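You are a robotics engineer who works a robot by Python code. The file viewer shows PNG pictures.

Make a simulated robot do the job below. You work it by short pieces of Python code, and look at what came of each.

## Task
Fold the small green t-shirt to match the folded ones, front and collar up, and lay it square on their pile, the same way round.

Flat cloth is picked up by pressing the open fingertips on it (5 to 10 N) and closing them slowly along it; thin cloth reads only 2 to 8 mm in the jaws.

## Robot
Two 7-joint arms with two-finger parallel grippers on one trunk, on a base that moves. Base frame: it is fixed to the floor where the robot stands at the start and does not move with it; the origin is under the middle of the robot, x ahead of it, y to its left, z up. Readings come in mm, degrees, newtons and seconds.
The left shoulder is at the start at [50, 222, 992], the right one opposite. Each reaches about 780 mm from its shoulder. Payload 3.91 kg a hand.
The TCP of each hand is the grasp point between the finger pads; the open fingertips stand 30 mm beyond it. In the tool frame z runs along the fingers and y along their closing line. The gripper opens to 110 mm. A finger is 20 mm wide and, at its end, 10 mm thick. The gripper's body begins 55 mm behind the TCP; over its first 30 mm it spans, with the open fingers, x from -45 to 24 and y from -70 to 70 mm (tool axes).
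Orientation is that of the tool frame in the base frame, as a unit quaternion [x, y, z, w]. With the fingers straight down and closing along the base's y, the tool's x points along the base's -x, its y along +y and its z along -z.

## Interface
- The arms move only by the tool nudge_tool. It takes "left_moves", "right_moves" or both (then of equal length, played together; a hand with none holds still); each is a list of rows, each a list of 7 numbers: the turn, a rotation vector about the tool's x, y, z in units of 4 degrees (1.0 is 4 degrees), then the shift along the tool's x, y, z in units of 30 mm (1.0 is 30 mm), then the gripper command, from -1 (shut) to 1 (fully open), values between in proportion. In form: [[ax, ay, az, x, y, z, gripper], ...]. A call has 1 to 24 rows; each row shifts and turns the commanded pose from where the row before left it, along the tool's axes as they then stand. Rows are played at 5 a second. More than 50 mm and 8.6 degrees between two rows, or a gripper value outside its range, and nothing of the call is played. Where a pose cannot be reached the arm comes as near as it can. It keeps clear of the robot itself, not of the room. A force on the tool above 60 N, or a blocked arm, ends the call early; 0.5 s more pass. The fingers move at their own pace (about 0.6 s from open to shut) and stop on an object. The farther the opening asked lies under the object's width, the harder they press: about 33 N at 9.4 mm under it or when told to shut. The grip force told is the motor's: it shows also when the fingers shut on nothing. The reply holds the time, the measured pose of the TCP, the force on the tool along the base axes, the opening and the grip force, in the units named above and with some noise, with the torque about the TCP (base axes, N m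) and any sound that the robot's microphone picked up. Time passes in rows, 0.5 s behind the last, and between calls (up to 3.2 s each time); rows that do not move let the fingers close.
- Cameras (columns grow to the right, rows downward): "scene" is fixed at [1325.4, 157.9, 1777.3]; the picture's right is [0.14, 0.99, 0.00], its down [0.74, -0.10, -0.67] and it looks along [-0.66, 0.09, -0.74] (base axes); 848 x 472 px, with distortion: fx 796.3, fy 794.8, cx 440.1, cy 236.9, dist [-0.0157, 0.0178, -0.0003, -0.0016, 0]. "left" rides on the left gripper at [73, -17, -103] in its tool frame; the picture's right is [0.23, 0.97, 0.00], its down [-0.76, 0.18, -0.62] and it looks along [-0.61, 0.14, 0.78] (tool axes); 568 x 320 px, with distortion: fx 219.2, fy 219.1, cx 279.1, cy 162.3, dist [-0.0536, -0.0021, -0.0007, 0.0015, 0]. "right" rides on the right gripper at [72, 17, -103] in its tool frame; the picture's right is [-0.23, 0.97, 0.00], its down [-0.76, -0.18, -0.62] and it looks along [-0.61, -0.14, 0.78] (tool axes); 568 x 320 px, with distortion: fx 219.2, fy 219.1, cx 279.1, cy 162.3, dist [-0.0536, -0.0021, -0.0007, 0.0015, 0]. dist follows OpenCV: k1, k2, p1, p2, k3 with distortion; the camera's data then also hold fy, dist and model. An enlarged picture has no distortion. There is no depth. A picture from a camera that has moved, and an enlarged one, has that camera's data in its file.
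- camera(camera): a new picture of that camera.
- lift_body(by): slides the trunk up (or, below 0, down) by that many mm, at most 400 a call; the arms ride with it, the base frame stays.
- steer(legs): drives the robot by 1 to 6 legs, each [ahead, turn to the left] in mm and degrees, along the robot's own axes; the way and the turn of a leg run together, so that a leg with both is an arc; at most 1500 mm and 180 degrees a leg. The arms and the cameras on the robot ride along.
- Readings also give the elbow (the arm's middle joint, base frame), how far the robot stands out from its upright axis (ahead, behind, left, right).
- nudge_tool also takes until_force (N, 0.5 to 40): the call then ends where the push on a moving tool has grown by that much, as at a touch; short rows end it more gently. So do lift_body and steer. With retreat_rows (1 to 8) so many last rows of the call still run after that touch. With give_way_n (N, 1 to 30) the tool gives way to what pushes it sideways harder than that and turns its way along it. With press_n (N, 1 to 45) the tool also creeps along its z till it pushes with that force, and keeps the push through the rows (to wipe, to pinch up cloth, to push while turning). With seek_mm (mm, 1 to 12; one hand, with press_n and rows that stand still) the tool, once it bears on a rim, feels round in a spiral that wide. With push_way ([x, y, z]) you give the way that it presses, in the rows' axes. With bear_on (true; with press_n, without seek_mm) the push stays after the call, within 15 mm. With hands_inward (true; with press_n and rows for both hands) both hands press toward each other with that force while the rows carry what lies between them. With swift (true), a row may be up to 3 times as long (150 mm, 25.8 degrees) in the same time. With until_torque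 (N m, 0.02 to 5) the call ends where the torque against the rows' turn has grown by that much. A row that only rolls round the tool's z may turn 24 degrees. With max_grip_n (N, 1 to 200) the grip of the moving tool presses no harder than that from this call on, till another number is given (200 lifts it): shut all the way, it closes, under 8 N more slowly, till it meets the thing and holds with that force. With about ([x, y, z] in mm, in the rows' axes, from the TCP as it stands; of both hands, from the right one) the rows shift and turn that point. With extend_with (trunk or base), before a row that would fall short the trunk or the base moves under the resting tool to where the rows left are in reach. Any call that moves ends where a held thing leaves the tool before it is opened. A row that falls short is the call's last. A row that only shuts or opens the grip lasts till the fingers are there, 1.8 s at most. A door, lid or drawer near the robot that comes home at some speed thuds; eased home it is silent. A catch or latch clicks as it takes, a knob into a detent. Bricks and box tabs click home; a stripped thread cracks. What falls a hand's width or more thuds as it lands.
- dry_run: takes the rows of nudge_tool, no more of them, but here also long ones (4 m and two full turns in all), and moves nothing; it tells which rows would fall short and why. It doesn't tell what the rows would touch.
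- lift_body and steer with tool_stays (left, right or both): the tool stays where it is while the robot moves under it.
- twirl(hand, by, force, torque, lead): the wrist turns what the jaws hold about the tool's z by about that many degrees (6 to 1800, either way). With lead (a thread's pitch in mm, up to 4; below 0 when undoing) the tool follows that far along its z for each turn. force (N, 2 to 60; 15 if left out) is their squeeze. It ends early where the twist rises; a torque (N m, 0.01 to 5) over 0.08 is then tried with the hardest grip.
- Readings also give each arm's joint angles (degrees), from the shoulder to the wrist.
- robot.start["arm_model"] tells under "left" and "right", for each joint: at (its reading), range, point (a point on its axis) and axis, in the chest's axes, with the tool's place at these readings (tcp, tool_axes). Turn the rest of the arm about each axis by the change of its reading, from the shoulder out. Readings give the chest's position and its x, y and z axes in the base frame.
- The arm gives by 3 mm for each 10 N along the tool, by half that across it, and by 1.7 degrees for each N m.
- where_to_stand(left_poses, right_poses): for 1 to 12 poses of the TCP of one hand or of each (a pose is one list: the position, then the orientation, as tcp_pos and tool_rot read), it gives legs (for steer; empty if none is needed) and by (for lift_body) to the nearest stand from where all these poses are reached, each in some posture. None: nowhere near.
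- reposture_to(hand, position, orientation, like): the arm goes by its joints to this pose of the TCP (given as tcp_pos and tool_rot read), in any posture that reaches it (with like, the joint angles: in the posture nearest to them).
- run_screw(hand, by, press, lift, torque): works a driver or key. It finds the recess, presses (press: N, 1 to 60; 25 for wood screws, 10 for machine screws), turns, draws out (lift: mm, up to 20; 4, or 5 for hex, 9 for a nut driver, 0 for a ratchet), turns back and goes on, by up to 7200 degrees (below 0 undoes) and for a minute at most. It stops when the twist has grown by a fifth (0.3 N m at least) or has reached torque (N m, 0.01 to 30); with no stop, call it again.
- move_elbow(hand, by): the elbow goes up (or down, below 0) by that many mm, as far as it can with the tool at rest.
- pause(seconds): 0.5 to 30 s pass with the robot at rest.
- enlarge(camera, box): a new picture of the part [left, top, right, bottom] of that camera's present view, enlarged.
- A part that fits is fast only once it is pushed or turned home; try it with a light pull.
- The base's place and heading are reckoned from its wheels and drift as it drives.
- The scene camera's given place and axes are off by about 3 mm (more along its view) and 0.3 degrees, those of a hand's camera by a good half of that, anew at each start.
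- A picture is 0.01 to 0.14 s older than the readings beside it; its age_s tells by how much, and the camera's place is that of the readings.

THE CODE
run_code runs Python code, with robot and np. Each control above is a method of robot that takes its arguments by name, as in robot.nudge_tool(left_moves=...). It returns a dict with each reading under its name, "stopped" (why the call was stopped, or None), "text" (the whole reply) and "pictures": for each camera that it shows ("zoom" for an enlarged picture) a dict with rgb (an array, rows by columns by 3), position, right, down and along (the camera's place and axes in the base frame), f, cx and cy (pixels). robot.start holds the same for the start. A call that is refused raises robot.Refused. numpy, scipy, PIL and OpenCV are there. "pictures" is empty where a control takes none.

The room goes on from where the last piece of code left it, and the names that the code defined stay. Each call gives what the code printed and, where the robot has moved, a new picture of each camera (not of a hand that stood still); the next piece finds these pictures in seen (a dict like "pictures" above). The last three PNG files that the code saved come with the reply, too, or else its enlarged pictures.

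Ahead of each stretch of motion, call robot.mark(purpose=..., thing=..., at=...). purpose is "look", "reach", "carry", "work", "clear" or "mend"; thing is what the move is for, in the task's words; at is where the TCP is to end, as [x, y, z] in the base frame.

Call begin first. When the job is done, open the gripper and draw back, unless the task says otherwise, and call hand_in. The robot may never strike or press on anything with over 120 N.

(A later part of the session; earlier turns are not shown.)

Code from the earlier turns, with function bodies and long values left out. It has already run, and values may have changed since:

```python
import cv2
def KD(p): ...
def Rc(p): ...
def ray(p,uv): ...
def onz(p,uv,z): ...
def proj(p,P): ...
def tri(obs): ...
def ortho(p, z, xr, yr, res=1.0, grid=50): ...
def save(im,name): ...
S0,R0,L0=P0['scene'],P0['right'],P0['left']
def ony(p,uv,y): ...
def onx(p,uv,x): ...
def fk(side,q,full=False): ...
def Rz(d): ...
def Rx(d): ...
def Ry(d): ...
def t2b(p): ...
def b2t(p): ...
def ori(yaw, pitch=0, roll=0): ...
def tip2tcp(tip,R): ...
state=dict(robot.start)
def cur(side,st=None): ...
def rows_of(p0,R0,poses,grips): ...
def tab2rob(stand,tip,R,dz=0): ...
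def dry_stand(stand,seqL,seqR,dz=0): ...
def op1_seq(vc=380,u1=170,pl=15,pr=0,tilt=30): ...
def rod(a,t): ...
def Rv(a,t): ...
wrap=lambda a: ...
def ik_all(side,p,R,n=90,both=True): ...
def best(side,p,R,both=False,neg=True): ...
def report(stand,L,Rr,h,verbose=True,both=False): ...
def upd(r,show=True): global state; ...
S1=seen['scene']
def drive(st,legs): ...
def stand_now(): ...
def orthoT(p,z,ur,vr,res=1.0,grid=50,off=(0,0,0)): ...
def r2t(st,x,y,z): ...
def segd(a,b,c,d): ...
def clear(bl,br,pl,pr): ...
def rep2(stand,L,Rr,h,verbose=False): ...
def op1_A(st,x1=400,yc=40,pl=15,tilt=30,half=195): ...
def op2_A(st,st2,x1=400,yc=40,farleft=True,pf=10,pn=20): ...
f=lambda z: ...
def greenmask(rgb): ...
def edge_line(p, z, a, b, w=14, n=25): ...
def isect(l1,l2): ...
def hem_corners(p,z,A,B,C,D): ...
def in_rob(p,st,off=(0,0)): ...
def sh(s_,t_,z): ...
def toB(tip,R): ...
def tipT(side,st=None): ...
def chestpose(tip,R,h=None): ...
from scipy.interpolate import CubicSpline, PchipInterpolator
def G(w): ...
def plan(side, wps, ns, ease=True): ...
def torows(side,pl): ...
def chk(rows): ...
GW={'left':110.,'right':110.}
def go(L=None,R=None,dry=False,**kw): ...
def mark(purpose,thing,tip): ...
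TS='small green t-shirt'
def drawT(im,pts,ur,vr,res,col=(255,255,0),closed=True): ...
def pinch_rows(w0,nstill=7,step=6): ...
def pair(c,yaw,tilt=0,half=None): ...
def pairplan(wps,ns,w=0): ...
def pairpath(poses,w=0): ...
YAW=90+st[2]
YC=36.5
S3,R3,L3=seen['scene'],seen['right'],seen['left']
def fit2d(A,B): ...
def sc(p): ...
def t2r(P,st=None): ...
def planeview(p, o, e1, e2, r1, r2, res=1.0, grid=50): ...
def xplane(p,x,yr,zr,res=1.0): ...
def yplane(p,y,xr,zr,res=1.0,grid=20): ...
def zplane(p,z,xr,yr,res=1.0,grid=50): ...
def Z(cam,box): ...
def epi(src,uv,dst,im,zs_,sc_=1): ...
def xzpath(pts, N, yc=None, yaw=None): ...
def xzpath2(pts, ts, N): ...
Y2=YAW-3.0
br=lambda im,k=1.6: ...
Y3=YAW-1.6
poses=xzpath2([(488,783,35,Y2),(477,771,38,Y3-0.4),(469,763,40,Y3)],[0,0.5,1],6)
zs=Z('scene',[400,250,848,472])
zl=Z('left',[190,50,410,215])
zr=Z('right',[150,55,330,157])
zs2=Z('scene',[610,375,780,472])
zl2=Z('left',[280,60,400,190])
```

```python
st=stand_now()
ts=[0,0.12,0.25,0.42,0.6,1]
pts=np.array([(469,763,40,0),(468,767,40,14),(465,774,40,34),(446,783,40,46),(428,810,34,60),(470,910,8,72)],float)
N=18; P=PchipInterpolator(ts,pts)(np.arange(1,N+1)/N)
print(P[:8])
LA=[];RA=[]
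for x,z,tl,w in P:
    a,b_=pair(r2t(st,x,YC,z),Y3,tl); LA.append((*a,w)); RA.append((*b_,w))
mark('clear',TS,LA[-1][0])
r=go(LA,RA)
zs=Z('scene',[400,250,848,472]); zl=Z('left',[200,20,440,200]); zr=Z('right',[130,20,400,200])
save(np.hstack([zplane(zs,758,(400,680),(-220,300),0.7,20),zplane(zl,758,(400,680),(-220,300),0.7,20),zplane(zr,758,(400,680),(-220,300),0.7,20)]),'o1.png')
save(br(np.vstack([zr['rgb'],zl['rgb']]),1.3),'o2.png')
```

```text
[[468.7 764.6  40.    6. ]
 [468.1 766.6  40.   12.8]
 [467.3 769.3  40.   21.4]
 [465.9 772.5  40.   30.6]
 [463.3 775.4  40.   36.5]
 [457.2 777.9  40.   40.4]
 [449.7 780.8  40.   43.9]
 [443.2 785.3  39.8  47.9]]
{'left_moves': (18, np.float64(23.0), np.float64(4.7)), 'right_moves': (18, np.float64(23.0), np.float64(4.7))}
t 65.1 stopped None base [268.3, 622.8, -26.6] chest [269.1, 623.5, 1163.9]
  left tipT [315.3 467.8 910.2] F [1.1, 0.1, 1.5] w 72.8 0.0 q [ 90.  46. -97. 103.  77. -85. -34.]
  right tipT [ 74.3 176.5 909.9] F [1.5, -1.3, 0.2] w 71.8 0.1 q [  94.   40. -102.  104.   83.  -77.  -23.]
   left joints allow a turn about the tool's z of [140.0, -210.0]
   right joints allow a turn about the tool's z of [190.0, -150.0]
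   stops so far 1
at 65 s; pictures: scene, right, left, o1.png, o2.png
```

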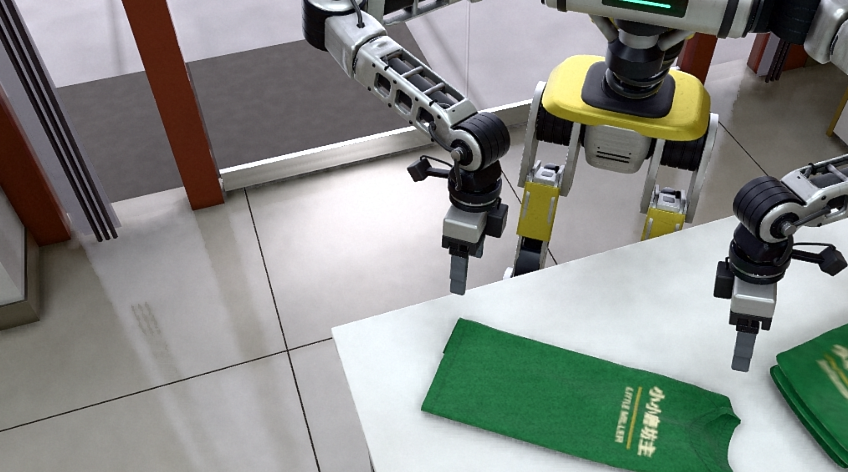

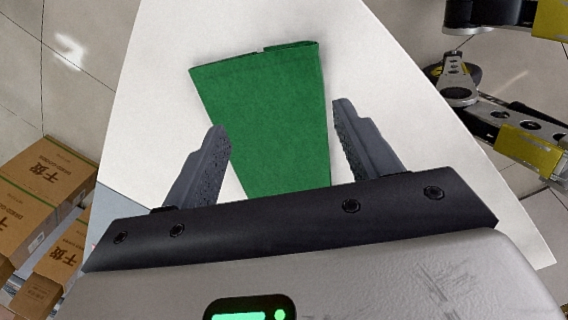

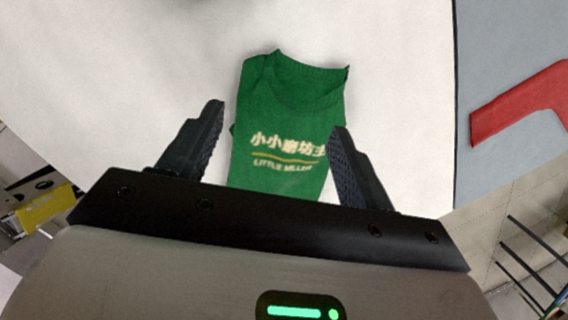

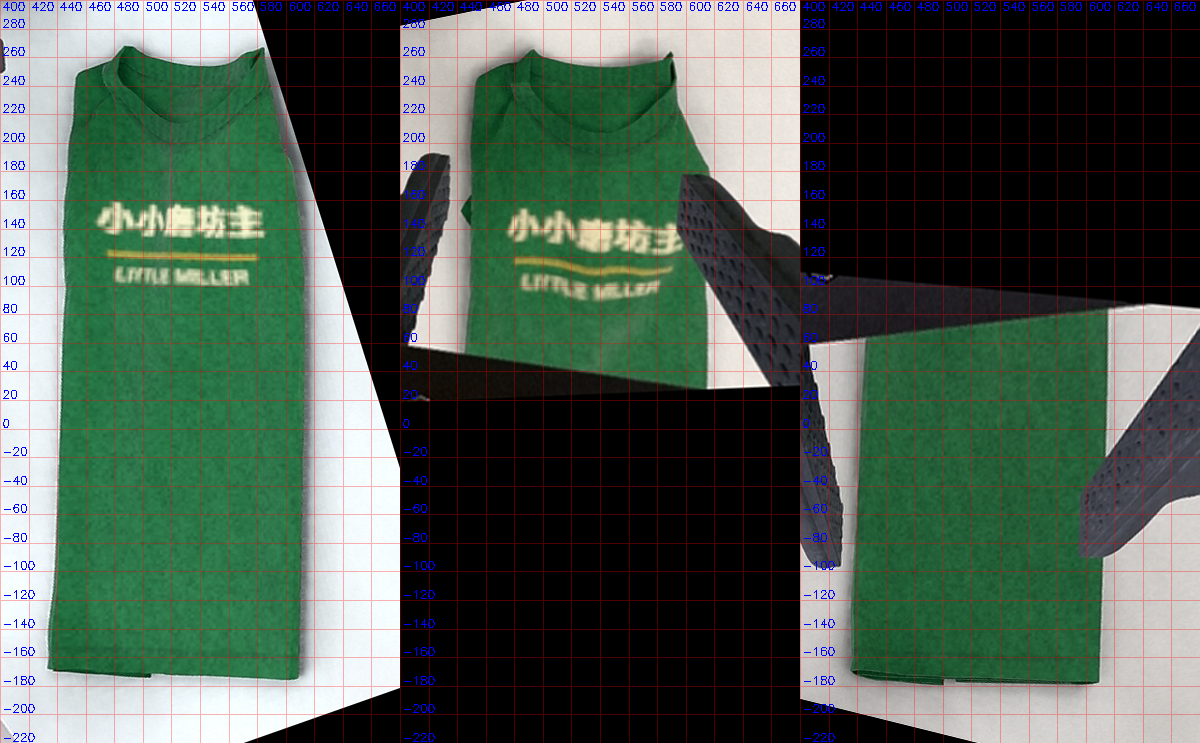

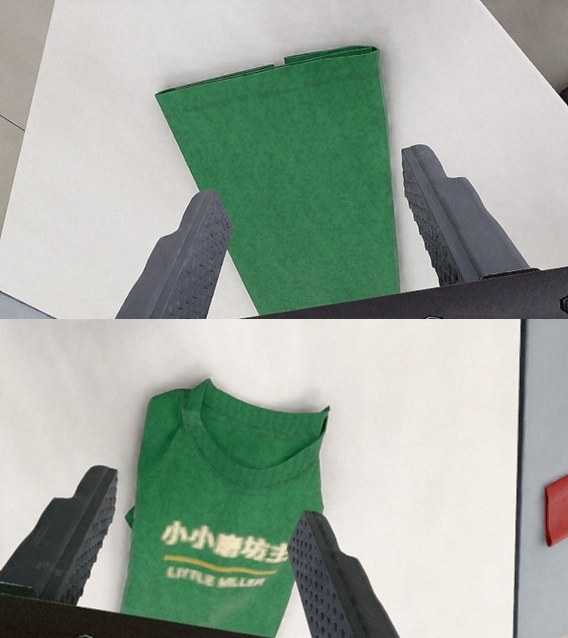

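```python
R5,L5,S5=seen['right'],seen['left'],seen['scene']
a1=Z('right',[400,0,568,200]); a2=Z('left',[0,130,130,260]); a3=Z('scene',[470,40,760,300])
```

```text
at 65 s; pictures: 083_zoom.png, 084_zoom.png, 085_zoom.png
```

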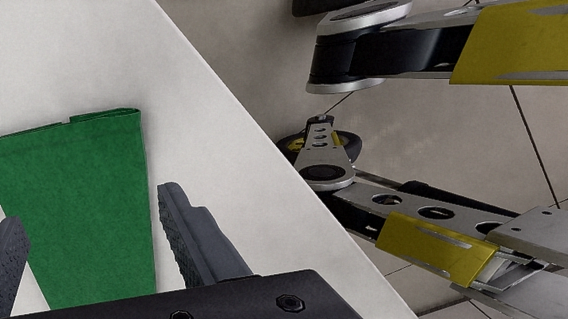

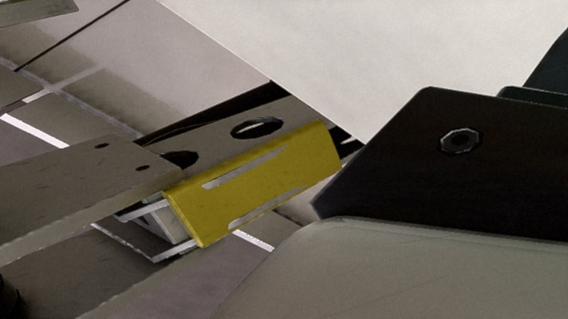

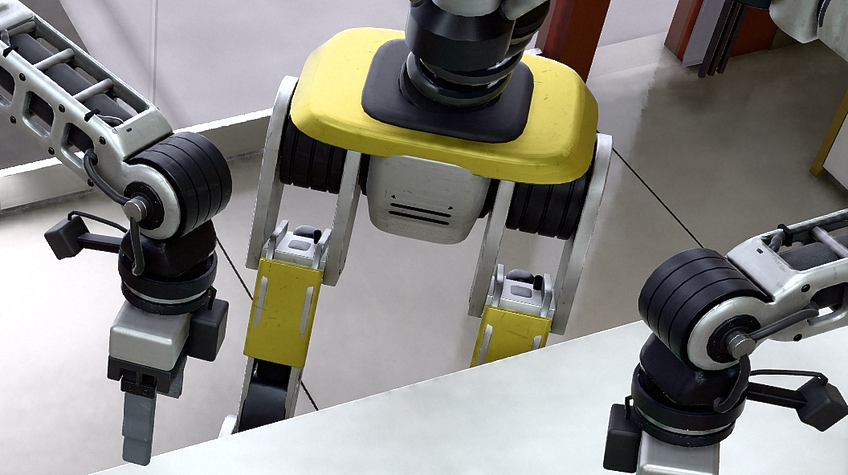

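```python
st=stand_now()
def rob_cam(p):
    q=dict(p); Q=Rz(-(st[2]+11.4)); q['position']=t2r(b2t(p['position']))
    for k in ('right','down','along'): q[k]=Q@np.array(p[k])
    return q
print('L ankle hub inner', [ony(rob_cam(a1),(325,171),y) for y in (85,100,115)])
print('R ankle outer', [ony(rob_cam(a1),(365,14),y) for y in (-165,-175)])
print('R ankle inner rim', [ony(rob_cam(a1),(343,85),y) for y in (-90,-100)])
print('tri', tri([(rob_cam(a1),(325,171)),(rob_cam(R3),(438,97))]))
print('992: ankle centres',ony(S0,(350,272),130),ony(S0,(242,283),-130))
print('1161: ankle centres',ony(S1,(348,250),130),ony(S1,(240,258),-130))
print('1051:',ony(rob_cam(sc(pic_scene)),(530,268),-130))
def op2(st2,pf=10,pn=20,pfl=None,pnl=None,uf=447,un=320):
    pfl=pf if pfl is None else pfl; pnl=pn if pnl is None else pnl
    F=[];N=[]
    for v,z,ro,k in ((835,1035,20,1),(780,990,15,1),(700,905,15,0.5),(595,830,35,0)):
        Rp=Rx(ro)
        F.append(((uf,v,z),Rp@ori(180,-(pf+(pfl-pf)*k)))); N.append(((un,v,z),Rp@ori(0,pn+(pnl-pn)*k)))
    return [st2]*4,N,F
for u0 in (-195,-160):
  for v0 in (590,650,720):
    for ph in (10,20,30):
        print(u0,v0,ph,[rep2(*op2((u0,v0,ph),15,25,20,28),h) for h in (1060,1130)])
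```

```text
L ankle hub inner [array([103. ,  85. , 434.9]), array([ 87.3, 100. , 405.6]), array([ 71.6, 115. , 376.4])]
R ankle outer [array([ 139.5, -165. ,  498.5]), array([ 188. , -175. ,  589.6])]
R ankle inner rim [array([156.2, -90. , 522.1]), array([ 176.3, -100. ,  560.6])]
tri (array([-62.2, 273.2, 133.5]), [30.4, 30.4])
992: ankle centres [563.4 130.  867.9] [ 141.7 -130.   366.4]
1161: ankle centres [526.8 130.  875.9] [  93.5 -130.   397.9]
1051: [ -44.2 -130.   347.2]
-195 590 10 [[(32, -1, 0), (35, -1, 0), (33, 26, 117), (1, 36, 110)], [(33, -1, 0), (37, -1, 0), (33, 26, 120), (-1, 31, 0)]]
-195 590 20 [[(36, -1, 0), (33, 25, 118), (21, 45, 125), (-1, 43, 0)], [(38, 13, 112), (34, 29, 123), (21, 46, 125), (-1, 38, 0)]]
-195 590 30 [[(24, 34, 123), (19, 41, 123), (7, 45, 125), (-1, 46, 0)], [(25, 38, 123), (20, 45, 123), (7, 48, 125), (-1, 43, 0)]]
-195 650 10 [[(32, -1, 0), (34, 18, 106), (23, 38, 120), (-1, 30, 0)], [(33, -1, 0), (35, 22, 116), (23, 38, 122), (-1, 25, 0)]]
-195 650 20 [[(28, 28, 118), (24, 39, 123), (10, 46, 125), (-1, 35, 0)], [(30, 33, 123), (25, 42, 123), (10, 51, 125), (-1, 30, 0)]]
-195 650 30 [[(15, 40, 123), (11, 40, 123), (-1, 45, 0), (-1, 37, 0)], [(17, 45, 123), (11, 44, 123), (-1, 48, 0), (-1, 33, 0)]]
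-195 720 10 [[(29, 24, 106), (24, 35, 113), (10, 44, 116), (-1, 22, 0)], [(30, 28, 117), (25, 37, 119), (10, 46, 119), (-1, 16, 0)]]
-195 720 20 [[(18, 42, 123), (12, 42, 123), (-1, 45, 0), (-1, 26, 0)], [(19, 47, 123), (13, 46, 123), (-1, 50, 0), (-1, 20, 0)]]
-195 720 30 [[(4, 41, 123), (-1, 40, 0), (-1, 43, 0), (-1, 26, 0)], [(6, 45, 123), (-1, 43, 0), (-1, 49, 0), (-1, 26, 0)]]
-160 590 10 [[(31, -1, 0), (35, 9, 113), (34, 32, 125), (4, 45, 126)], [(32, -1, 0), (36, 13, 123), (34, 32, 125), (3, 40, 127)]]
-160 590 20 [[(36, 17, 123), (36, 31, 123), (24, 46, 125), (-1, 50, 0)], [(37, 23, 123), (36, 33, 123), (24, 49, 125), (-1, 47, 0)]]
-160 590 30 [[(29, 38, 123), (25, 40, 123), (12, 43, 125), (-1, 42, 0)], [(30, 42, 123), (25, 44, 123), (12, 48, 125), (-1, 47, 0)]]
-160 650 10 [[(32, 13, 114), (36, 26, 123), (25, 43, 125), (-1, 37, 0)], [(33, 18, 123), (36, 28, 123), (25, 43, 125), (-1, 33, 0)]]
-160 650 20 [[(32, 34, 123), (27, 42, 123), (14, 46, 125), (-1, 42, 0)], [(33, 37, 123), (28, 45, 123), (14, 49, 125), (-1, 37, 0)]]
-160 650 30 [[(21, 42, 123), (15, 40, 123), (1, 43, 125), (-1, 42, 0)], [(22, 45, 123), (16, 44, 123), (1, 47, 125), (-1, 39, 0)]]
-160 720 10 [[(31, 30, 123), (26, 40, 123), (13, 46, 125), (-1, 28, 0)], [(31, 34, 123), (27, 42, 123), (13, 50, 125), (-1, 23, 0)]]
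-160 720 20 [[(22, 42, 123), (16, 41, 123), (0, 44, 125), (-1, 31, 0)], [(22, 47, 123), (16, 45, 123), (0, 50, 125), (-1, 25, 0)]]
-160 720 30 [[(10, 40, 123), (4, 38, 123), (-1, 42, 0), (-1, 31, 0)], [(11, 44, 123), (4, 43, 123), (-1, 41, 0), (-1, 25, 0)]]
at 65 s; pictures: none, as the robot has not moved
```

```python
def op2(st2,pf=12,pn=20,pfl=18,pnl=24,uf=447,un=320,rend=28,rst=15):
    F=[];N=[]
    for v,z,ro,k in ((835,1035,rst,1),(780,990,rst,1),(700,905,15,0.5),(595,830,rend,0),(555,865,rend,0)):
        Rp=Rx(ro)
        F.append(((uf,v,z),Rp@ori(180,-(pf+(pfl-pf)*k)))); N.append(((un,v,z),Rp@ori(0,pn+(pnl-pn)*k)))
    return [st2]*5,N,F
res=[]
for u0 in (-150,-125):
  for v0 in (560,590,620,650):
    for ph in (0,5,10,15,20):
        m=rep2(*op2((u0,v0,ph)),1065); res.append((min(min(a[:2]) for a in m[:4]),u0,v0,ph,m))
for x in sorted(res,reverse=True)[:8]: print(x)
print()
st=stand_now(); YM=st[2]-2.5
for pf,pn in ((12,20),(15,24),(10,15)):
    N=[(r2t(st,476,47,z),ori(YM,pn)) for z in (755,850,1040)]; F=[(r2t(st,598,42,z),ori(YM+180,-pf)) for z in (755,850,1040)]
    print(pf,pn,rep2(st,N,F,1065))
```

```text
(2, -125, 620, 10, [(32, 2, 108), (34, 23, 123), (30, 40, 126), (3, 48, 126), (-1, 45, 0)])
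(1, -125, 650, 5, [(31, 1, 104), (32, 21, 122), (29, 38, 126), (3, 42, 115), (-1, 39, 0)])
(-1, -125, 650, 20, [(35, 33, 123), (29, 42, 123), (15, 45, 126), (-1, 44, 0), (-1, 43, 0)])
(-1, -125, 650, 15, [(34, 24, 123), (33, 38, 123), (20, 46, 126), (-1, 47, 0), (-1, 43, 0)])
(-1, -125, 650, 10, [(33, 14, 118), (34, 30, 123), (25, 45, 126), (-1, 45, 0), (-1, 41, 0)])
(-1, -125, 650, 0, [(28, -1, 0), (31, 12, 114), (32, 30, 123), (8, 39, 109), (0, 36, 100)])
(-1, -125, 620, 20, [(35, 26, 123), (32, 40, 123), (20, 45, 126), (-1, 45, 0), (-1, 43, 0)])
(-1, -125, 620, 15, [(34, 16, 121), (36, 32, 123), (25, 45, 126), (-1, 50, 0), (-1, 47, 0)])

12 20 [(41, 10, 103), (39, 13, 106), (36, -1, 0)]
15 24 [(40, 13, 114), (36, 15, 114), (37, -1, 0)]
10 15 [(41, 6, 87), (40, 10, 92), (35, -1, 0)]
at 65 s; pictures: none, as the robot has not moved
```

```python
rep2(*op2((-125,590,10)),1065,True)
res=[]
for u0 in (-150,-125):
  for v0 in (540,570,600,630):
    for ph in (5,10,15,20,25):
      for rend in (10,20):
       for pn in (12,20):
        m=rep2(*op2((u0,v0,ph),rend=rend,pn=pn,rst=25,pfl=22,pnl=26),1065); res.append((min(min(a[:2]) for a in m[:4]),u0,v0,ph,rend,pn,m))
for x in sorted(res,reverse=True)[:14]: print(x)
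```

```text
0 L (array([ 136.,   34., -115.,  106.,   99.,  -81.,   52.]), array([234., 374., 179.]))  R None
1 L (array([ 129.,   26., -112.,  108.,   94.,  -80.,   64.]), array([268., 338., 167.]))  R (array([ 105.,   -7.,  -90.,   45.,   93.,  -78., -115.]), array([ 333., -168.,   77.]))
2 L (array([ 117.,   11., -112.,  104.,   88.,  -79.,   77.]), array([316., 262., 129.]))  R (array([  96.,   12.,  -91.,   69.,   87.,  -73., -110.]), array([ 344., -266.,   31.]))
3 L (array([  88.,  -14.,  -98.,   77.,   65., -105.,   74.]), array([334., 131., -12.]))  R (array([  85.,   38.,  -90.,   86.,   90.,  -56., -120.]), array([ 297., -388.,  -24.]))
4 L (array([  87.,  -22.,  -90.,   68.,   61., -111.,   69.]), array([319.,  93., -14.]))  R (array([  83.,   44.,  -82.,   89.,   91.,  -64., -123.]), array([ 277., -414.,  -25.]))
(16, -125, 540, 20, 10, 20, [(33, 16, 120), (33, 32, 120), (33, 42, 124), (18, 44, 128), (11, 43, 128)])
(15, -125, 540, 20, 10, 12, [(33, 16, 120), (33, 32, 120), (31, 42, 122), (15, 44, 116), (8, 43, 115)])
(14, -125, 570, 15, 10, 20, [(30, 14, 120), (32, 30, 120), (33, 40, 124), (19, 45, 128), (11, 43, 128)])
(14, -125, 570, 15, 10, 12, [(30, 14, 120), (32, 30, 120), (32, 40, 122), (16, 45, 113), (9, 43, 110)])
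(13, -125, 630, 10, 10, 20, [(30, 21, 120), (31, 34, 120), (29, 43, 124), (13, 45, 128), (5, 44, 126)])
(13, -125, 600, 15, 10, 20, [(31, 22, 120), (32, 36, 120), (28, 45, 124), (13, 46, 128), (5, 43, 128)])
(13, -125, 600, 10, 10, 20, [(30, 13, 118), (30, 28, 120), (32, 37, 124), (19, 46, 128), (11, 43, 128)])
(13, -125, 600, 10, 10, 12, [(30, 13, 118), (30, 28, 120), (32, 37, 119), (17, 46, 108), (9, 43, 105)])
(13, -125, 570, 20, 10, 20, [(32, 24, 120), (34, 38, 120), (28, 46, 124), (13, 46, 128), (5, 42, 128)])
(12, -125, 600, 10, 20, 20, [(30, 13, 118), (30, 28, 120), (32, 37, 124), (12, 53, 128), (4, 50, 127)])
(12, -125, 570, 15, 20, 20, [(30, 14, 120), (32, 30, 120), (33, 40, 124), (12, 51, 128), (4, 49, 128)])
(12, -125, 540, 25, 10, 20, [(35, 26, 120), (34, 40, 120), (28, 44, 124), (12, 44, 128), (5, 42, 128)])
(12, -125, 540, 20, 20, 20, [(33, 16, 120), (33, 32, 120), (33, 42, 124), (12, 51, 128), (4, 48, 128)])
(12, -150, 630, 10, 10, 20, [(30, 17, 114), (30, 32, 120), (27, 40, 124), (12, 46, 125), (4, 44, 119)])
at 65 s; pictures: none, as the robot has not moved
```

```python
A1,A2,A3=rob_cam(a1),rob_cam(a2),rob_cam(a3)
for nm,o in [('L cover top inner',[(A3,(485,306)),(A1,(501,247))]),('L cover top outer',[(A3,(551,318)),(A1,(471,285))]),
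             ('R cover bottom inner',[(A3,(305,366)),(A1,(449,83))]),('R cover bottom outer',[(A3,(244,355)),(A1,(478,8))]),
             ('L cover bottom inner',[(A2,(320,120)),(A1,(391,212))]),('L cover top inner2',[(A2,(165,193)),(A1,(501,247))])]:
    X,e_=tri(o); print(nm,X,e_,'T',r2t(st,*X))
zt=robot.enlarge(camera='scene',box=[300,300,400,400])
```

```text
L cover top inner [ 34.8  89.4 698.9] [2.1, 2.1] T [-115.5  632.1  698.9]
L cover top outer [ 31.2 156.8 697.4] [1.3, 1.3] T [-76.8 687.5 697.4]
R cover bottom inner [ 77.2 -81.4 588.5] [1.3, 1.3] T [-187.3  471.5  588.5]
R cover bottom outer [  77.6 -150.3  583.7] [1.8, 1.8] T [-229.3  416.9  583.7]
L cover bottom inner [176.    6.8 713.3] [1.4, 1.4] T [-55.1 480.1 713.3]
L cover top inner2 [139.7   5.4 789.4] [1.9, 1.9] T [-84.5 501.4 789.4]
at 65 s; pictures: 086_zoom.png
```

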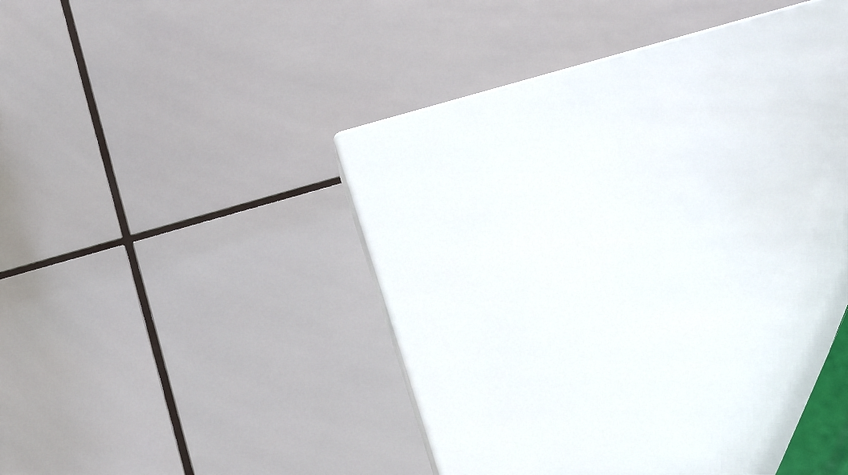

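```python
st=stand_now(); YM=st[2]-2.5
PF,PN=14,22
XN,XF=476.,599.; YN,YF=47.,42.
RN=ori(YM,PN); RF=ori(YM+180,-PF)
def drylong(seqL,seqR,ws=None):
    ws=ws or [0]*len(seqL)
    r=robot.dry_run(left_moves=rows_of(*cur('left'),[toB(*x) for x in seqL],[G(w) for w in ws]),right_moves=rows_of(*cur('right'),[toB(*x) for x in seqR],[G(w) for w in ws]))
    print(r['text'])
def as_now(st2,tip,R,dz):
    st=stand_now(); return r2t(st,*(t2r(tip,st2)+[0,0,dz])),Rz(st[2]-st2[2])@R
DZ=100
sL=[(r2t(st,XN,YN,z+DZ),RN) for z in (800,755,850)]; sR=[(r2t(st,XF,YF,z+DZ),RF) for z in (800,755,850)]
sL.append((r2t(st,XN-60,YN+80,1045+DZ),RN)); sR.append((r2t(st,XF-60,YF+80,1045+DZ),RF))
st2=drive(st,[[68,53]]); print(st2)
for v,z,ro,pf,pn in ((835,1005,22,20,26),(775,973,20,18,24),(700,905,15,16,23),(595,830,22,PF,PN),(565,850,22,PF,PN),(570,930,10,PF,PN)):
    sL.append(as_now(st2,(322,v,z),Rx(ro)@ori(0,pn),DZ)); sR.append(as_now(st2,(445,v,z),Rx(ro)@ori(180,-pf),DZ))
drylong(sL,sR,[72,72]+[0]*6+[50,50])
```

```text
[-133.7  570.1   15. ]
right hand would fall short: row 4 (row 4: joint 2 at its end (1 is at the shoulder); short by 18.0 mm and 0.0 degrees; another posture of the arm reaches the last pose; with extend_with the robot looks for a place from which the rows are in reach)
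at 65 s; pictures: scene
```

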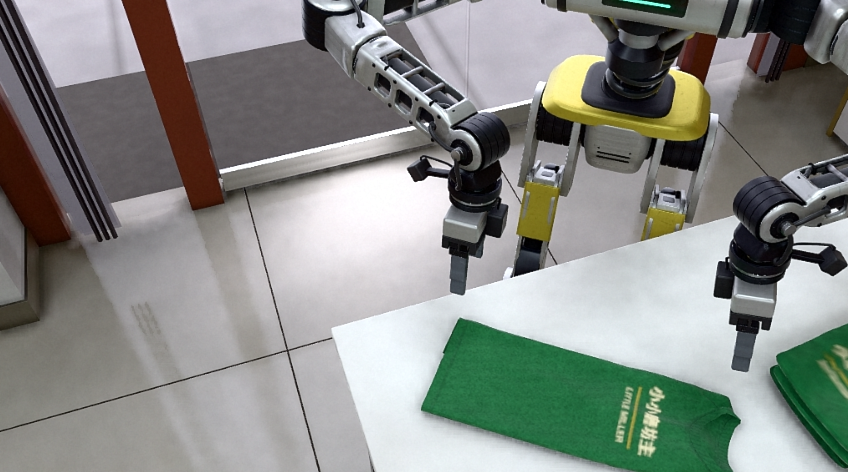

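```python
mark('reach',TS,r2t(st,XF,YF,755))
LA=plan('left',[(r2t(st,XN,YN,905),RN,72)],[16]); RA=plan('right',[(r2t(st,XF,YF,905),RF,72)],[16])
r=go(LA,RA)
R6,L6,S6=seen['right'],seen['left'],seen['scene']
save(np.hstack([zplane(sc(S6),760,(400,680),(-220,300),0.7,20),zplane(L6,760,(400,680),(-220,300),0.7,20),zplane(R6,760,(400,680),(-220,300),0.7,20)]),'o1.png')
```

```text
{'left_moves': (16, np.float64(13.8), np.float64(7.3)), 'right_moves': (16, np.float64(18.7), np.float64(7.1))}
t 68.9 stopped None base [268.3, 622.8, -26.6] chest [269.0, 623.5, 1162.3]
  left tipT [206.2 326.7 904.4] F [0.2, 2.1, 0.2] w 72.8 0.0 q [ 80.  25. -89. 105.  59. -85.  79.]
  right tipT [298.7 248.  904.8] F [1.0, -0.3, 1.2] w 71.8 0.1 q [  89.   -8. -101.   41.   87.  -74. -126.]
   left joints allow a turn about the tool's z of [260.0, -150.0]
   right joints allow a turn about the tool's z of [300.0, -40.0]
   stops so far 1
at 69 s; pictures: scene, right, left, o1.png
```

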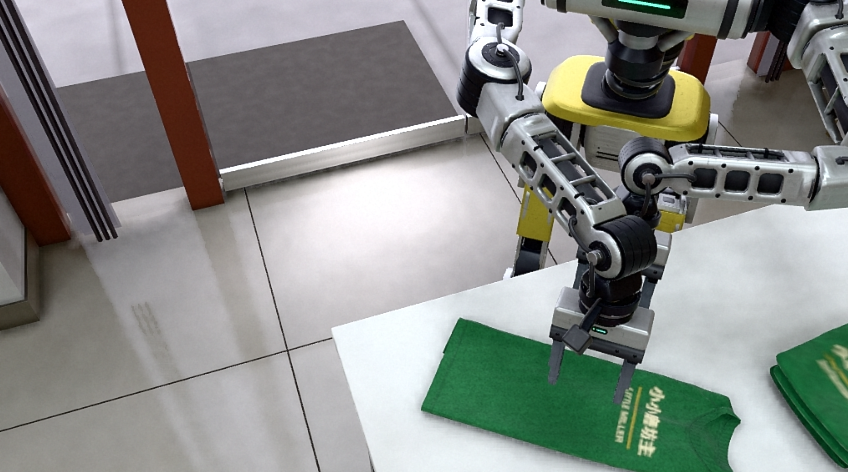

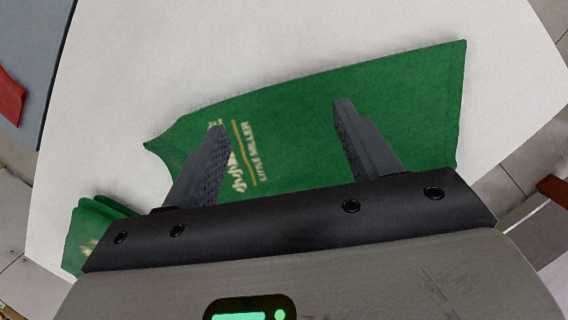

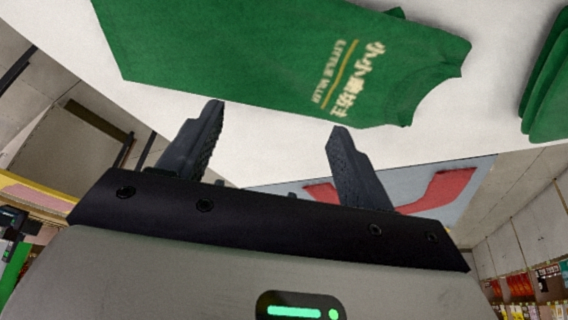

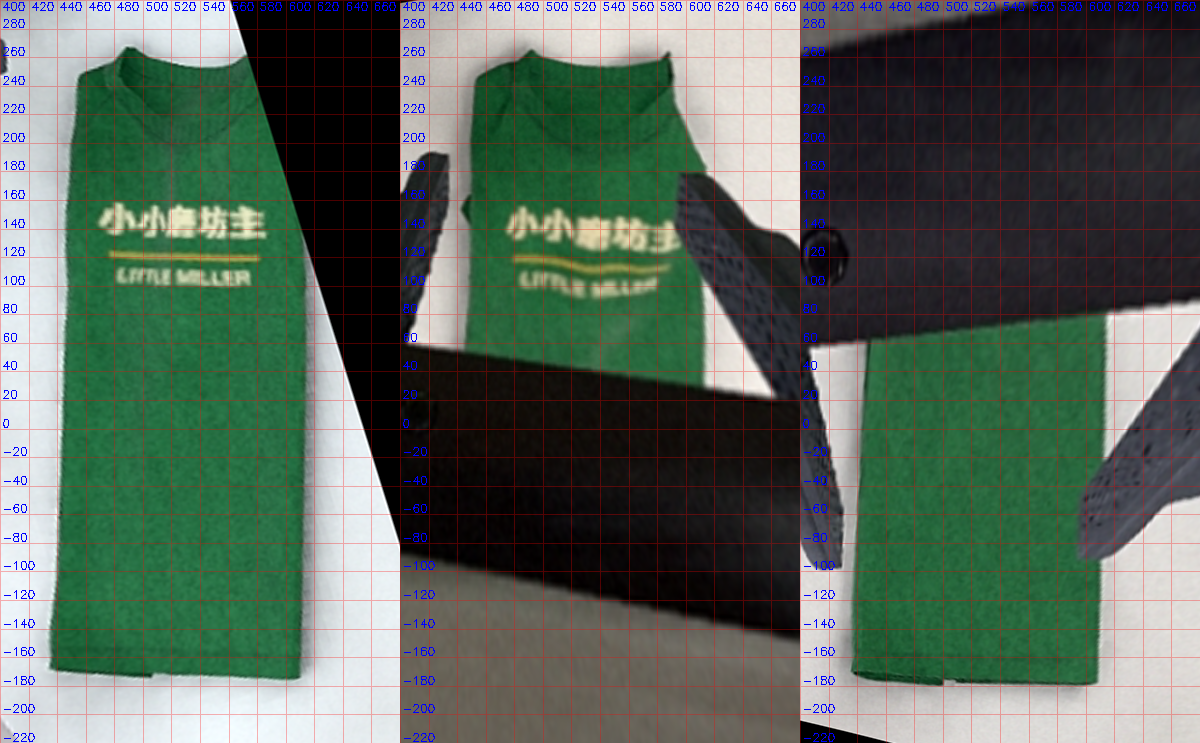

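```python
R6,L6,S6=seen['right'],seen['left'],seen['scene']
zr=Z('right',[130,75,290,205]); zl=Z('left',[290,0,490,140])
def markpts(im,xr,yr,res):
    for x,y in ((XN,YN),(XF,YF)):
        for dy in (-41,41):
            c=np.array([(x-xr[0])/res,(yr[1]-(y+dy))/res]); cv2.rectangle(im,(int(c[0]-10/res),int(c[1]-5/res)),(int(c[0]+10/res),int(c[1]+5/res)),(255,255,0),1)
    return im
save(np.hstack([markpts(zplane(p,760,(400,680),(-220,300),0.7,20),(400,680),(-220,300),0.7) for p in (L6,R6)]),'o1.png')
save(br(np.vstack([zr['rgb'],zl['rgb']]),1.3),'o2.png')
```

```text
at 69 s; pictures: o1.png, o2.png
```

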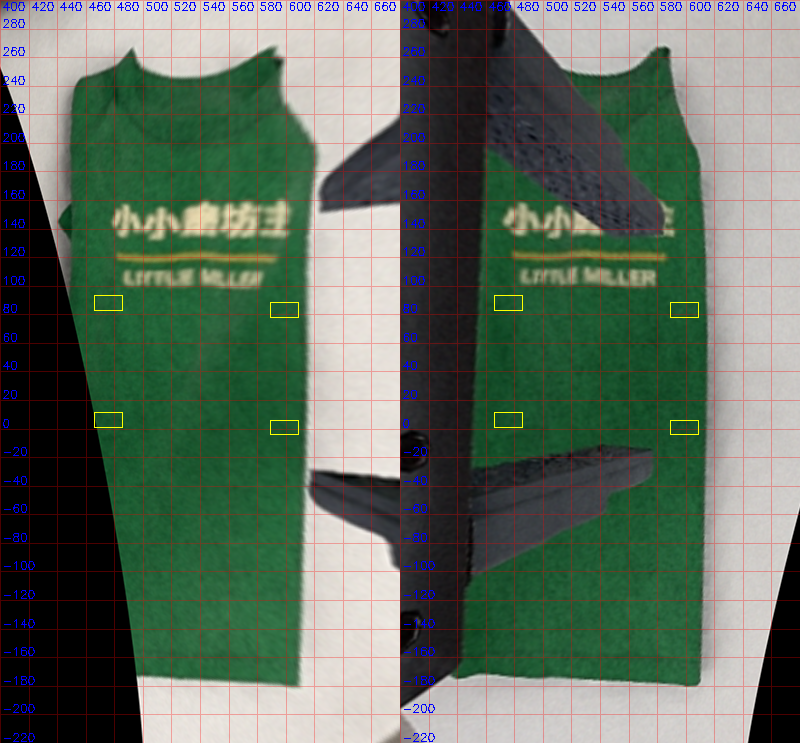

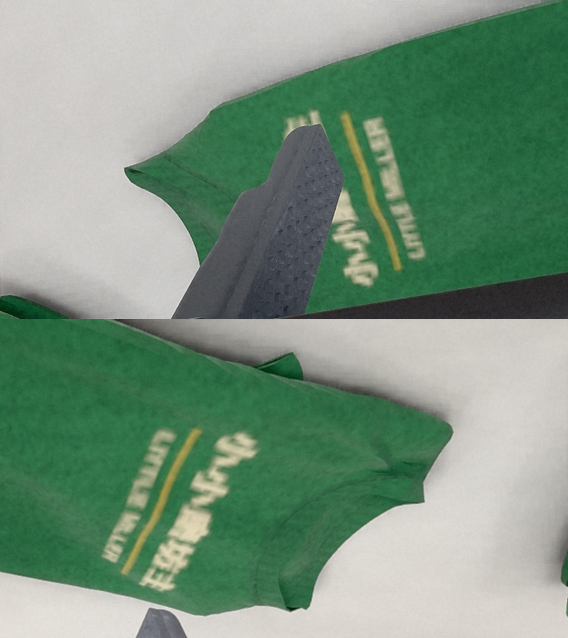

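```python
upd(robot.lift_body(by=-105))
st=stand_now()
LA=plan('left',[(r2t(st,XN-4,YN,768),RN,72)],[5]); RA=plan('right',[(r2t(st,XF-4,YF,767),RF,72)],[5])
r=go(LA,RA)
if r is not None and r['stopped'] is None:
    mark('work',TS,r2t(st,XF,YF,755))
    rows=pinch_rows(72,6,6); print(len(rows))
    r=upd(robot.nudge_tool(left_moves=rows,right_moves=rows,press_n=8)); GW.update(left=0.,right=0.)
    zr=Z('right',[200,50,360,160]); zl=Z('left',[200,50,360,160]); zs=Z('scene',[400,250,848,472])
    print(t2r(tipT('left')[0]),t2r(tipT('right')[0]))
```

```text
t 70.7 stopped None base [268.2, 622.8, -26.6] chest [268.9, 623.6, 1057.2]
  left tipT [206.7 326.8 800.7] F [0.5, 0.7, 0.2] w 72.8 0.2 q [ 81.  25. -89. 105.  59. -84.  79.]
  right tipT [298.8 247.8 801.5] F [1.6, -0.4, 1.2] w 71.8 0.1 q [  90.   -8. -102.   41.   88.  -74. -126.]
   stops so far 1
{'left_moves': (5, np.float64(8.3), np.float64(0.1)), 'right_moves': (5, np.float64(8.8), np.float64(0.1))}
t 72.2 stopped None base [268.3, 622.8, -26.6] chest [269.0, 623.5, 1057.2]
  left tipT [202.3 329.6 767.4] F [1.3, 1.0, 0.4] w 72.8 0.1 q [ 77.  25. -92. 104.  55. -82.  80.]
  right tipT [296.7 249.8 766.2] F [1.5, 0.2, -0.4] w 71.8 0.1 q [  86.   -8. -103.   41.   85.  -70. -125.]
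   left joints allow a turn about the tool's z of [270.0, -150.0]
   right joints allow a turn about the tool's z of [300.0, -40.0]
   stops so far 1
20
t 86.5 stopped None base [268.3, 622.8, -26.6] chest [268.1, 623.7, 1057.2]
  left tipT [207.4 325.5 757.9] F [1.4, 0.6, 9.4] w 7.3 27.1 q [ 76.  24. -92. 103.  54. -80.  79.]
  right tipT [300.2 247.6 755.8] F [-1.0, -1.2, 8.2] w 7.3 5.3 q [  84.  -10. -102.   37.   84.  -70. -127.]
   left joints allow a turn about the tool's z of [180.0, -150.0]
   right joints allow a turn about the tool's z of [300.0, -40.0]
   stops so far 1
[478.   46.6 757.9] [599.1  42.3 755.8]
at 87 s; pictures: scene, right, left, 098_zoom.png, 099_zoom.png, 100_zoom.png
```

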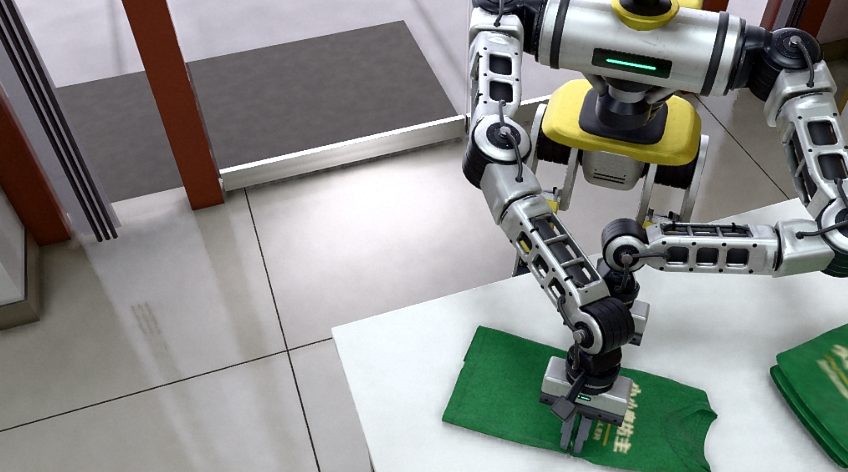

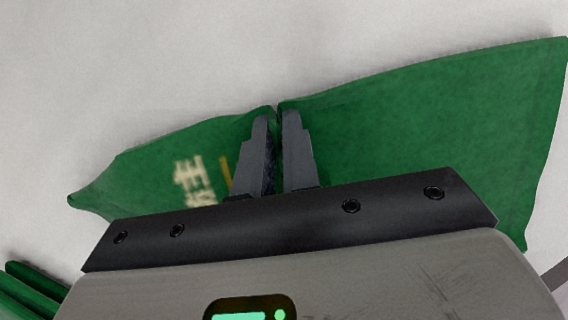

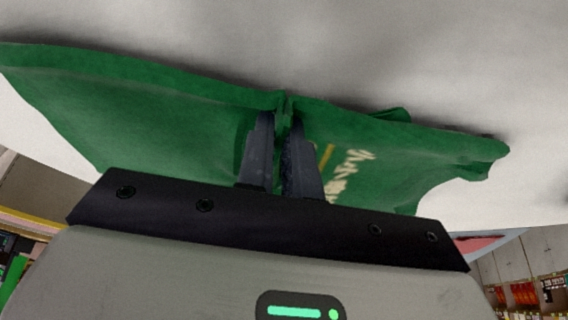

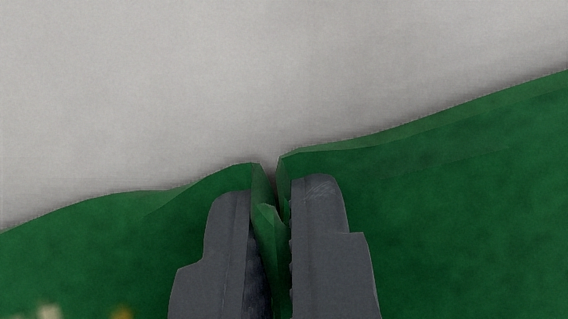

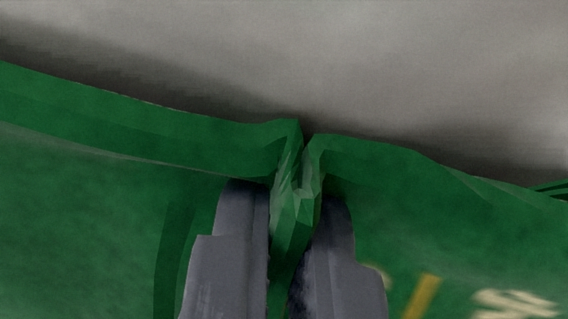

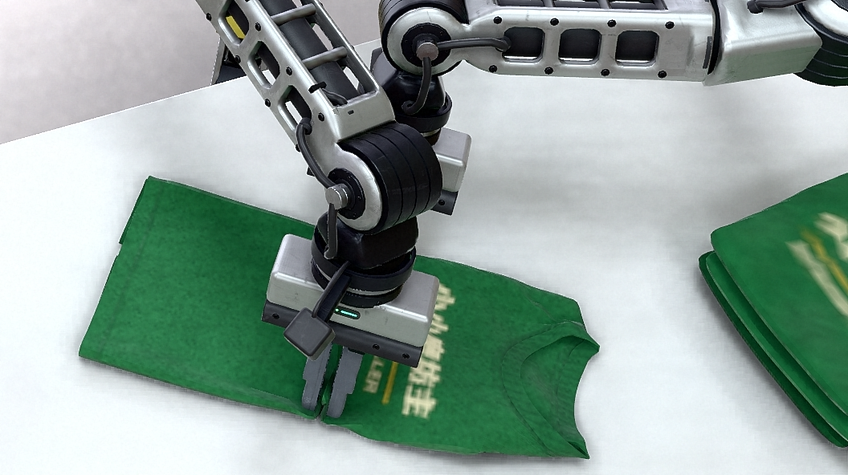

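```python
SEP=121.
def pair2(c,yaw,roll=0,pf=PF,pn=PN):
    Rp=Rz(yaw)@Rx(roll); d=Rz(yaw)@np.array([SEP/2,0,0]); c=np.array(c,float)
    return (c-d,Rp@ori(0,pn)),(c+d,Rp@ori(180,-pf))
def pair2path(poses,ws=None):
    A=[pair2(*x) for x in poses]; ws=[0]*len(A) if ws is None else ws
    return [(*a[0],w) for a,w in zip(A,ws)],[(*a[1],w) for a,w in zip(A,ws)]
st=stand_now(); c0=t2r((tipT('left')[0]+tipT('right')[0])/2); print(c0)
pts=np.array([(c0[0],c0[1],757,0),(c0[0],c0[1],757,0),(c0[0]-3,c0[1],790,0),(c0[0]-18,c0[1],900,0),(c0[0]-32,c0[1]+5,965,3),(c0[0]-55,c0[1]+45,1045,10)])
ts=np.array([0,2,5,12,18,24.]); P=PchipInterpolator(ts,pts)(np.arange(1,25))
poses=[(r2t(st,*p[:3]),YM,p[3]) for p in P]
LA,RA=pair2path(poses); mark('work',TS,RA[-1][0])
r=go(LA,RA)
if r is not None:
    zs=Z('scene',[450,150,848,420]); zr=Z('right',[190,0,370,170]); zl=Z('left',[190,0,370,170])
```

```text
[538.6  44.4 756.8]
{'left_moves': (24, np.float64(17.3), np.float64(1.5)), 'right_moves': (24, np.float64(17.3), np.float64(1.5))}
t 91.8 stopped None base [268.3, 622.8, -26.6] chest [269.3, 623.5, 1058.6]
  left tipT [ 193.5  393.9 1041.3] F [2.2, 0.9, 0.8] w 7.3 26.8 q [ 121.   27.  -89.  107.   98. -101.   74.]
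  right tipT [ 285.1  315.5 1041.3] F [0.0, 0.6, -0.8] w 7.3 5.1 q [ 111.   -7.  -85.   47.   97.  -91. -121.]
   left joints allow a turn about the tool's z of [180.0, -100.0]
   right joints allow a turn about the tool's z of [290.0, -50.0]
   stops so far 1
at 92 s; pictures: scene, right, left, 104_zoom.png, 105_zoom.png, 106_zoom.png
```

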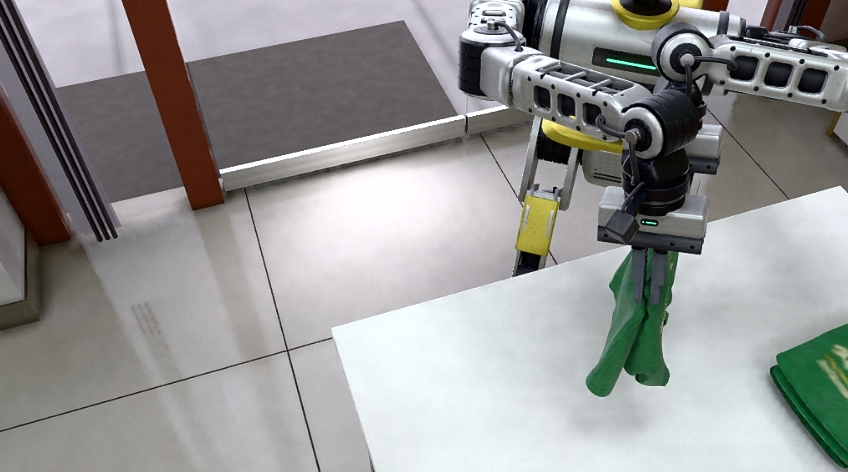

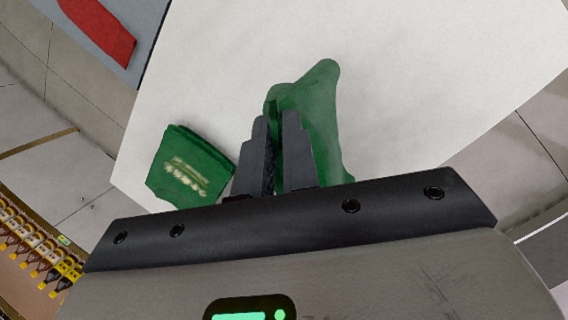

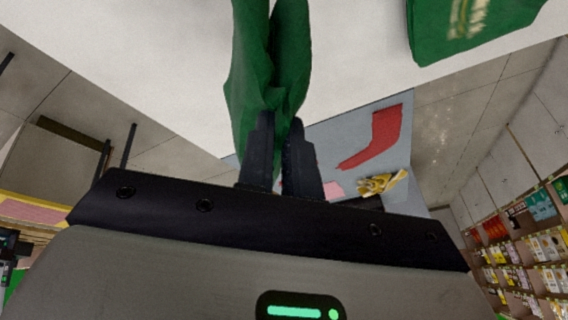

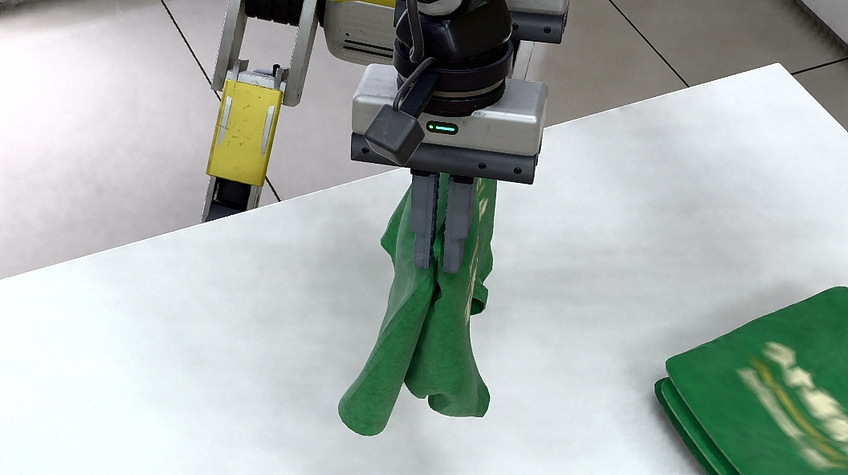

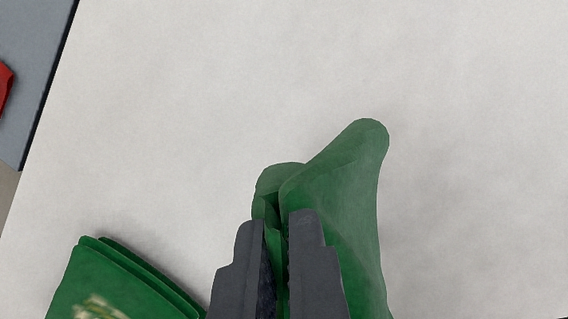

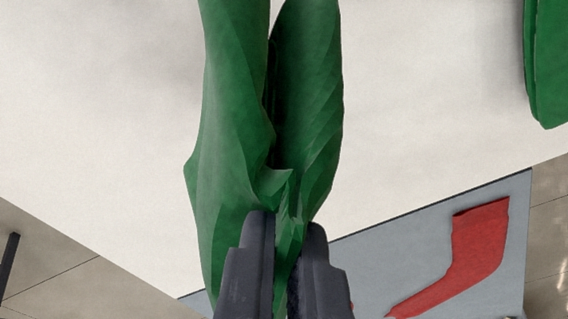

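```python
S7=robot.camera(camera='scene')['pictures']['scene']; R7=robot.camera(camera='right')['pictures']['right']; L7=robot.camera(camera='left')['pictures']['left']
zs=Z('scene',[560,235,720,410]); zr=Z('right',[240,45,380,190]); zl=Z('left',[200,0,340,190])
print(stand_now(),t2r(tipT('left')[0]),t2r(tipT('right')[0]),state['left_gripper_width'],state['right_gripper_width'])
def epi2(src,uv,dst,im,zs_,k=1):
    for z_ in zs_:
        P=onz(src,uv,z_); q=proj(dst,P)[0]*k
        cv2.circle(im,(int(q[0]),int(q[1])),2,(255,0,0),-1); cv2.putText(im,str(z_),(int(q[0])+3,int(q[1])),0,0.35,(0,0,255),1)
        print(uv,z_,t2r(b2t(P)))
im=br(cv2.resize(zr['rgb'],None,fx=2,fy=2,interpolation=cv2.INTER_CUBIC),1.4).copy()
epi2(sc(S7),(600,396),zr,im,[820,840,860,880],2); epi2(sc(S7),(660,386),zr,im,[820,840,860,880],2)
save(br(zs['rgb'],1.2),'o1.png'); save(im,'o2.png'); save(br(zl['rgb'],1.8),'o3.png')
```

```text
[-197.9  583.1  -38. ] [ 425.    91.9 1041.3] [ 545.4   86.6 1041.3] 7.3 7.3
(600, 396) 820 [547.8  66.2 820. ]
(600, 396) 840 [560.5  65.4 840. ]
(600, 396) 860 [573.3  64.6 860. ]
(600, 396) 880 [586.   63.8 880. ]
(660, 386) 820 [507.2 143.2 820. ]
(660, 386) 840 [520.7 140.8 840. ]
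(660, 386) 860 [534.3 138.3 860. ]
(660, 386) 880 [547.9 135.9 880. ]
at 94 s; pictures: o1.png, o2.png, o3.png
```

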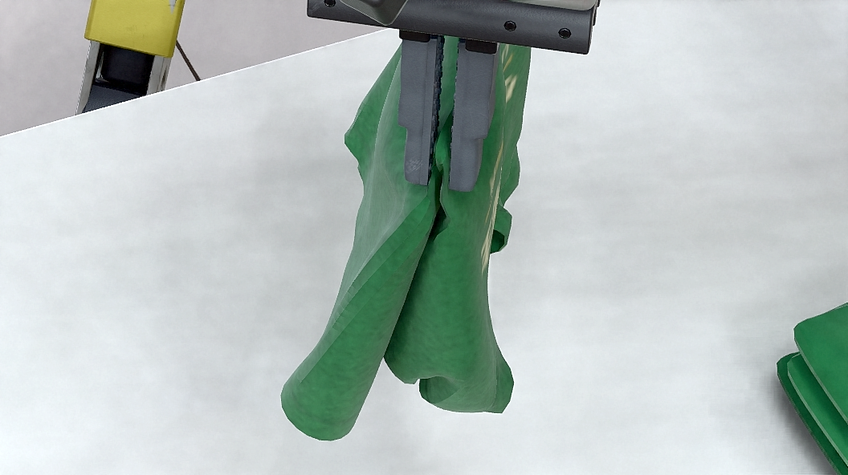

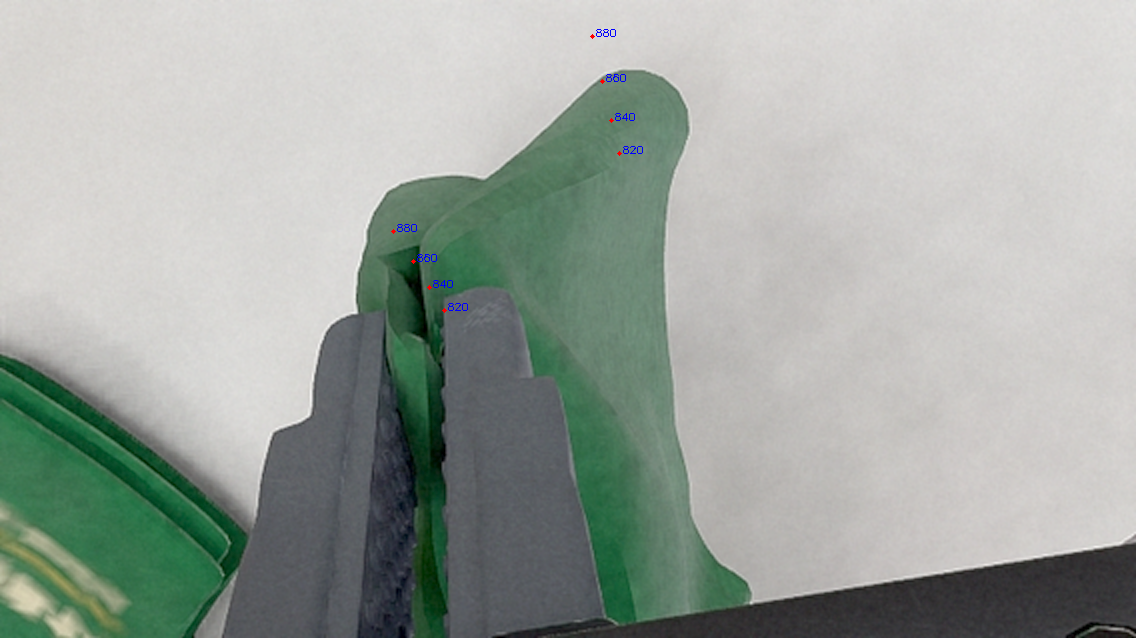

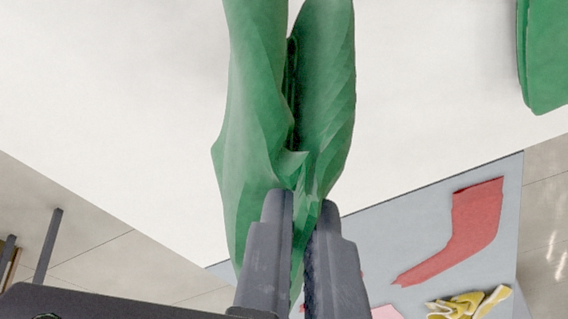

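```python
st2=drive(stand_now(),[[68,53]])
mark('carry',TS,r2t(st2,545,87,1041))
r=upd(robot.steer(legs=[[68,53]])); print(stand_now())
```

```text
t 100.7 stopped stopped in leg 1: the robot was blocked (the scanner: something stands in the base's way); the commanded pose is now the measured one base [331.1, 622.5, 22.2] chest [328.9, 621.3, 1058.7]
  left tipT [ 261.1  738.3 1041.3] F [1.2, 1.1, 0.5] w 7.0 26.8 q [ 121.   27.  -89.  106.   98. -101.   74.]
  right tipT [ 380.6  755.6 1041.5] F [0.7, 0.0, -0.9] w 7.0 4.0 q [ 111.   -6.  -85.   47.   97.  -91. -121.]
   stops so far 2
[-136.4  570.4   10.8]
at 101 s; pictures: scene, right, left
```

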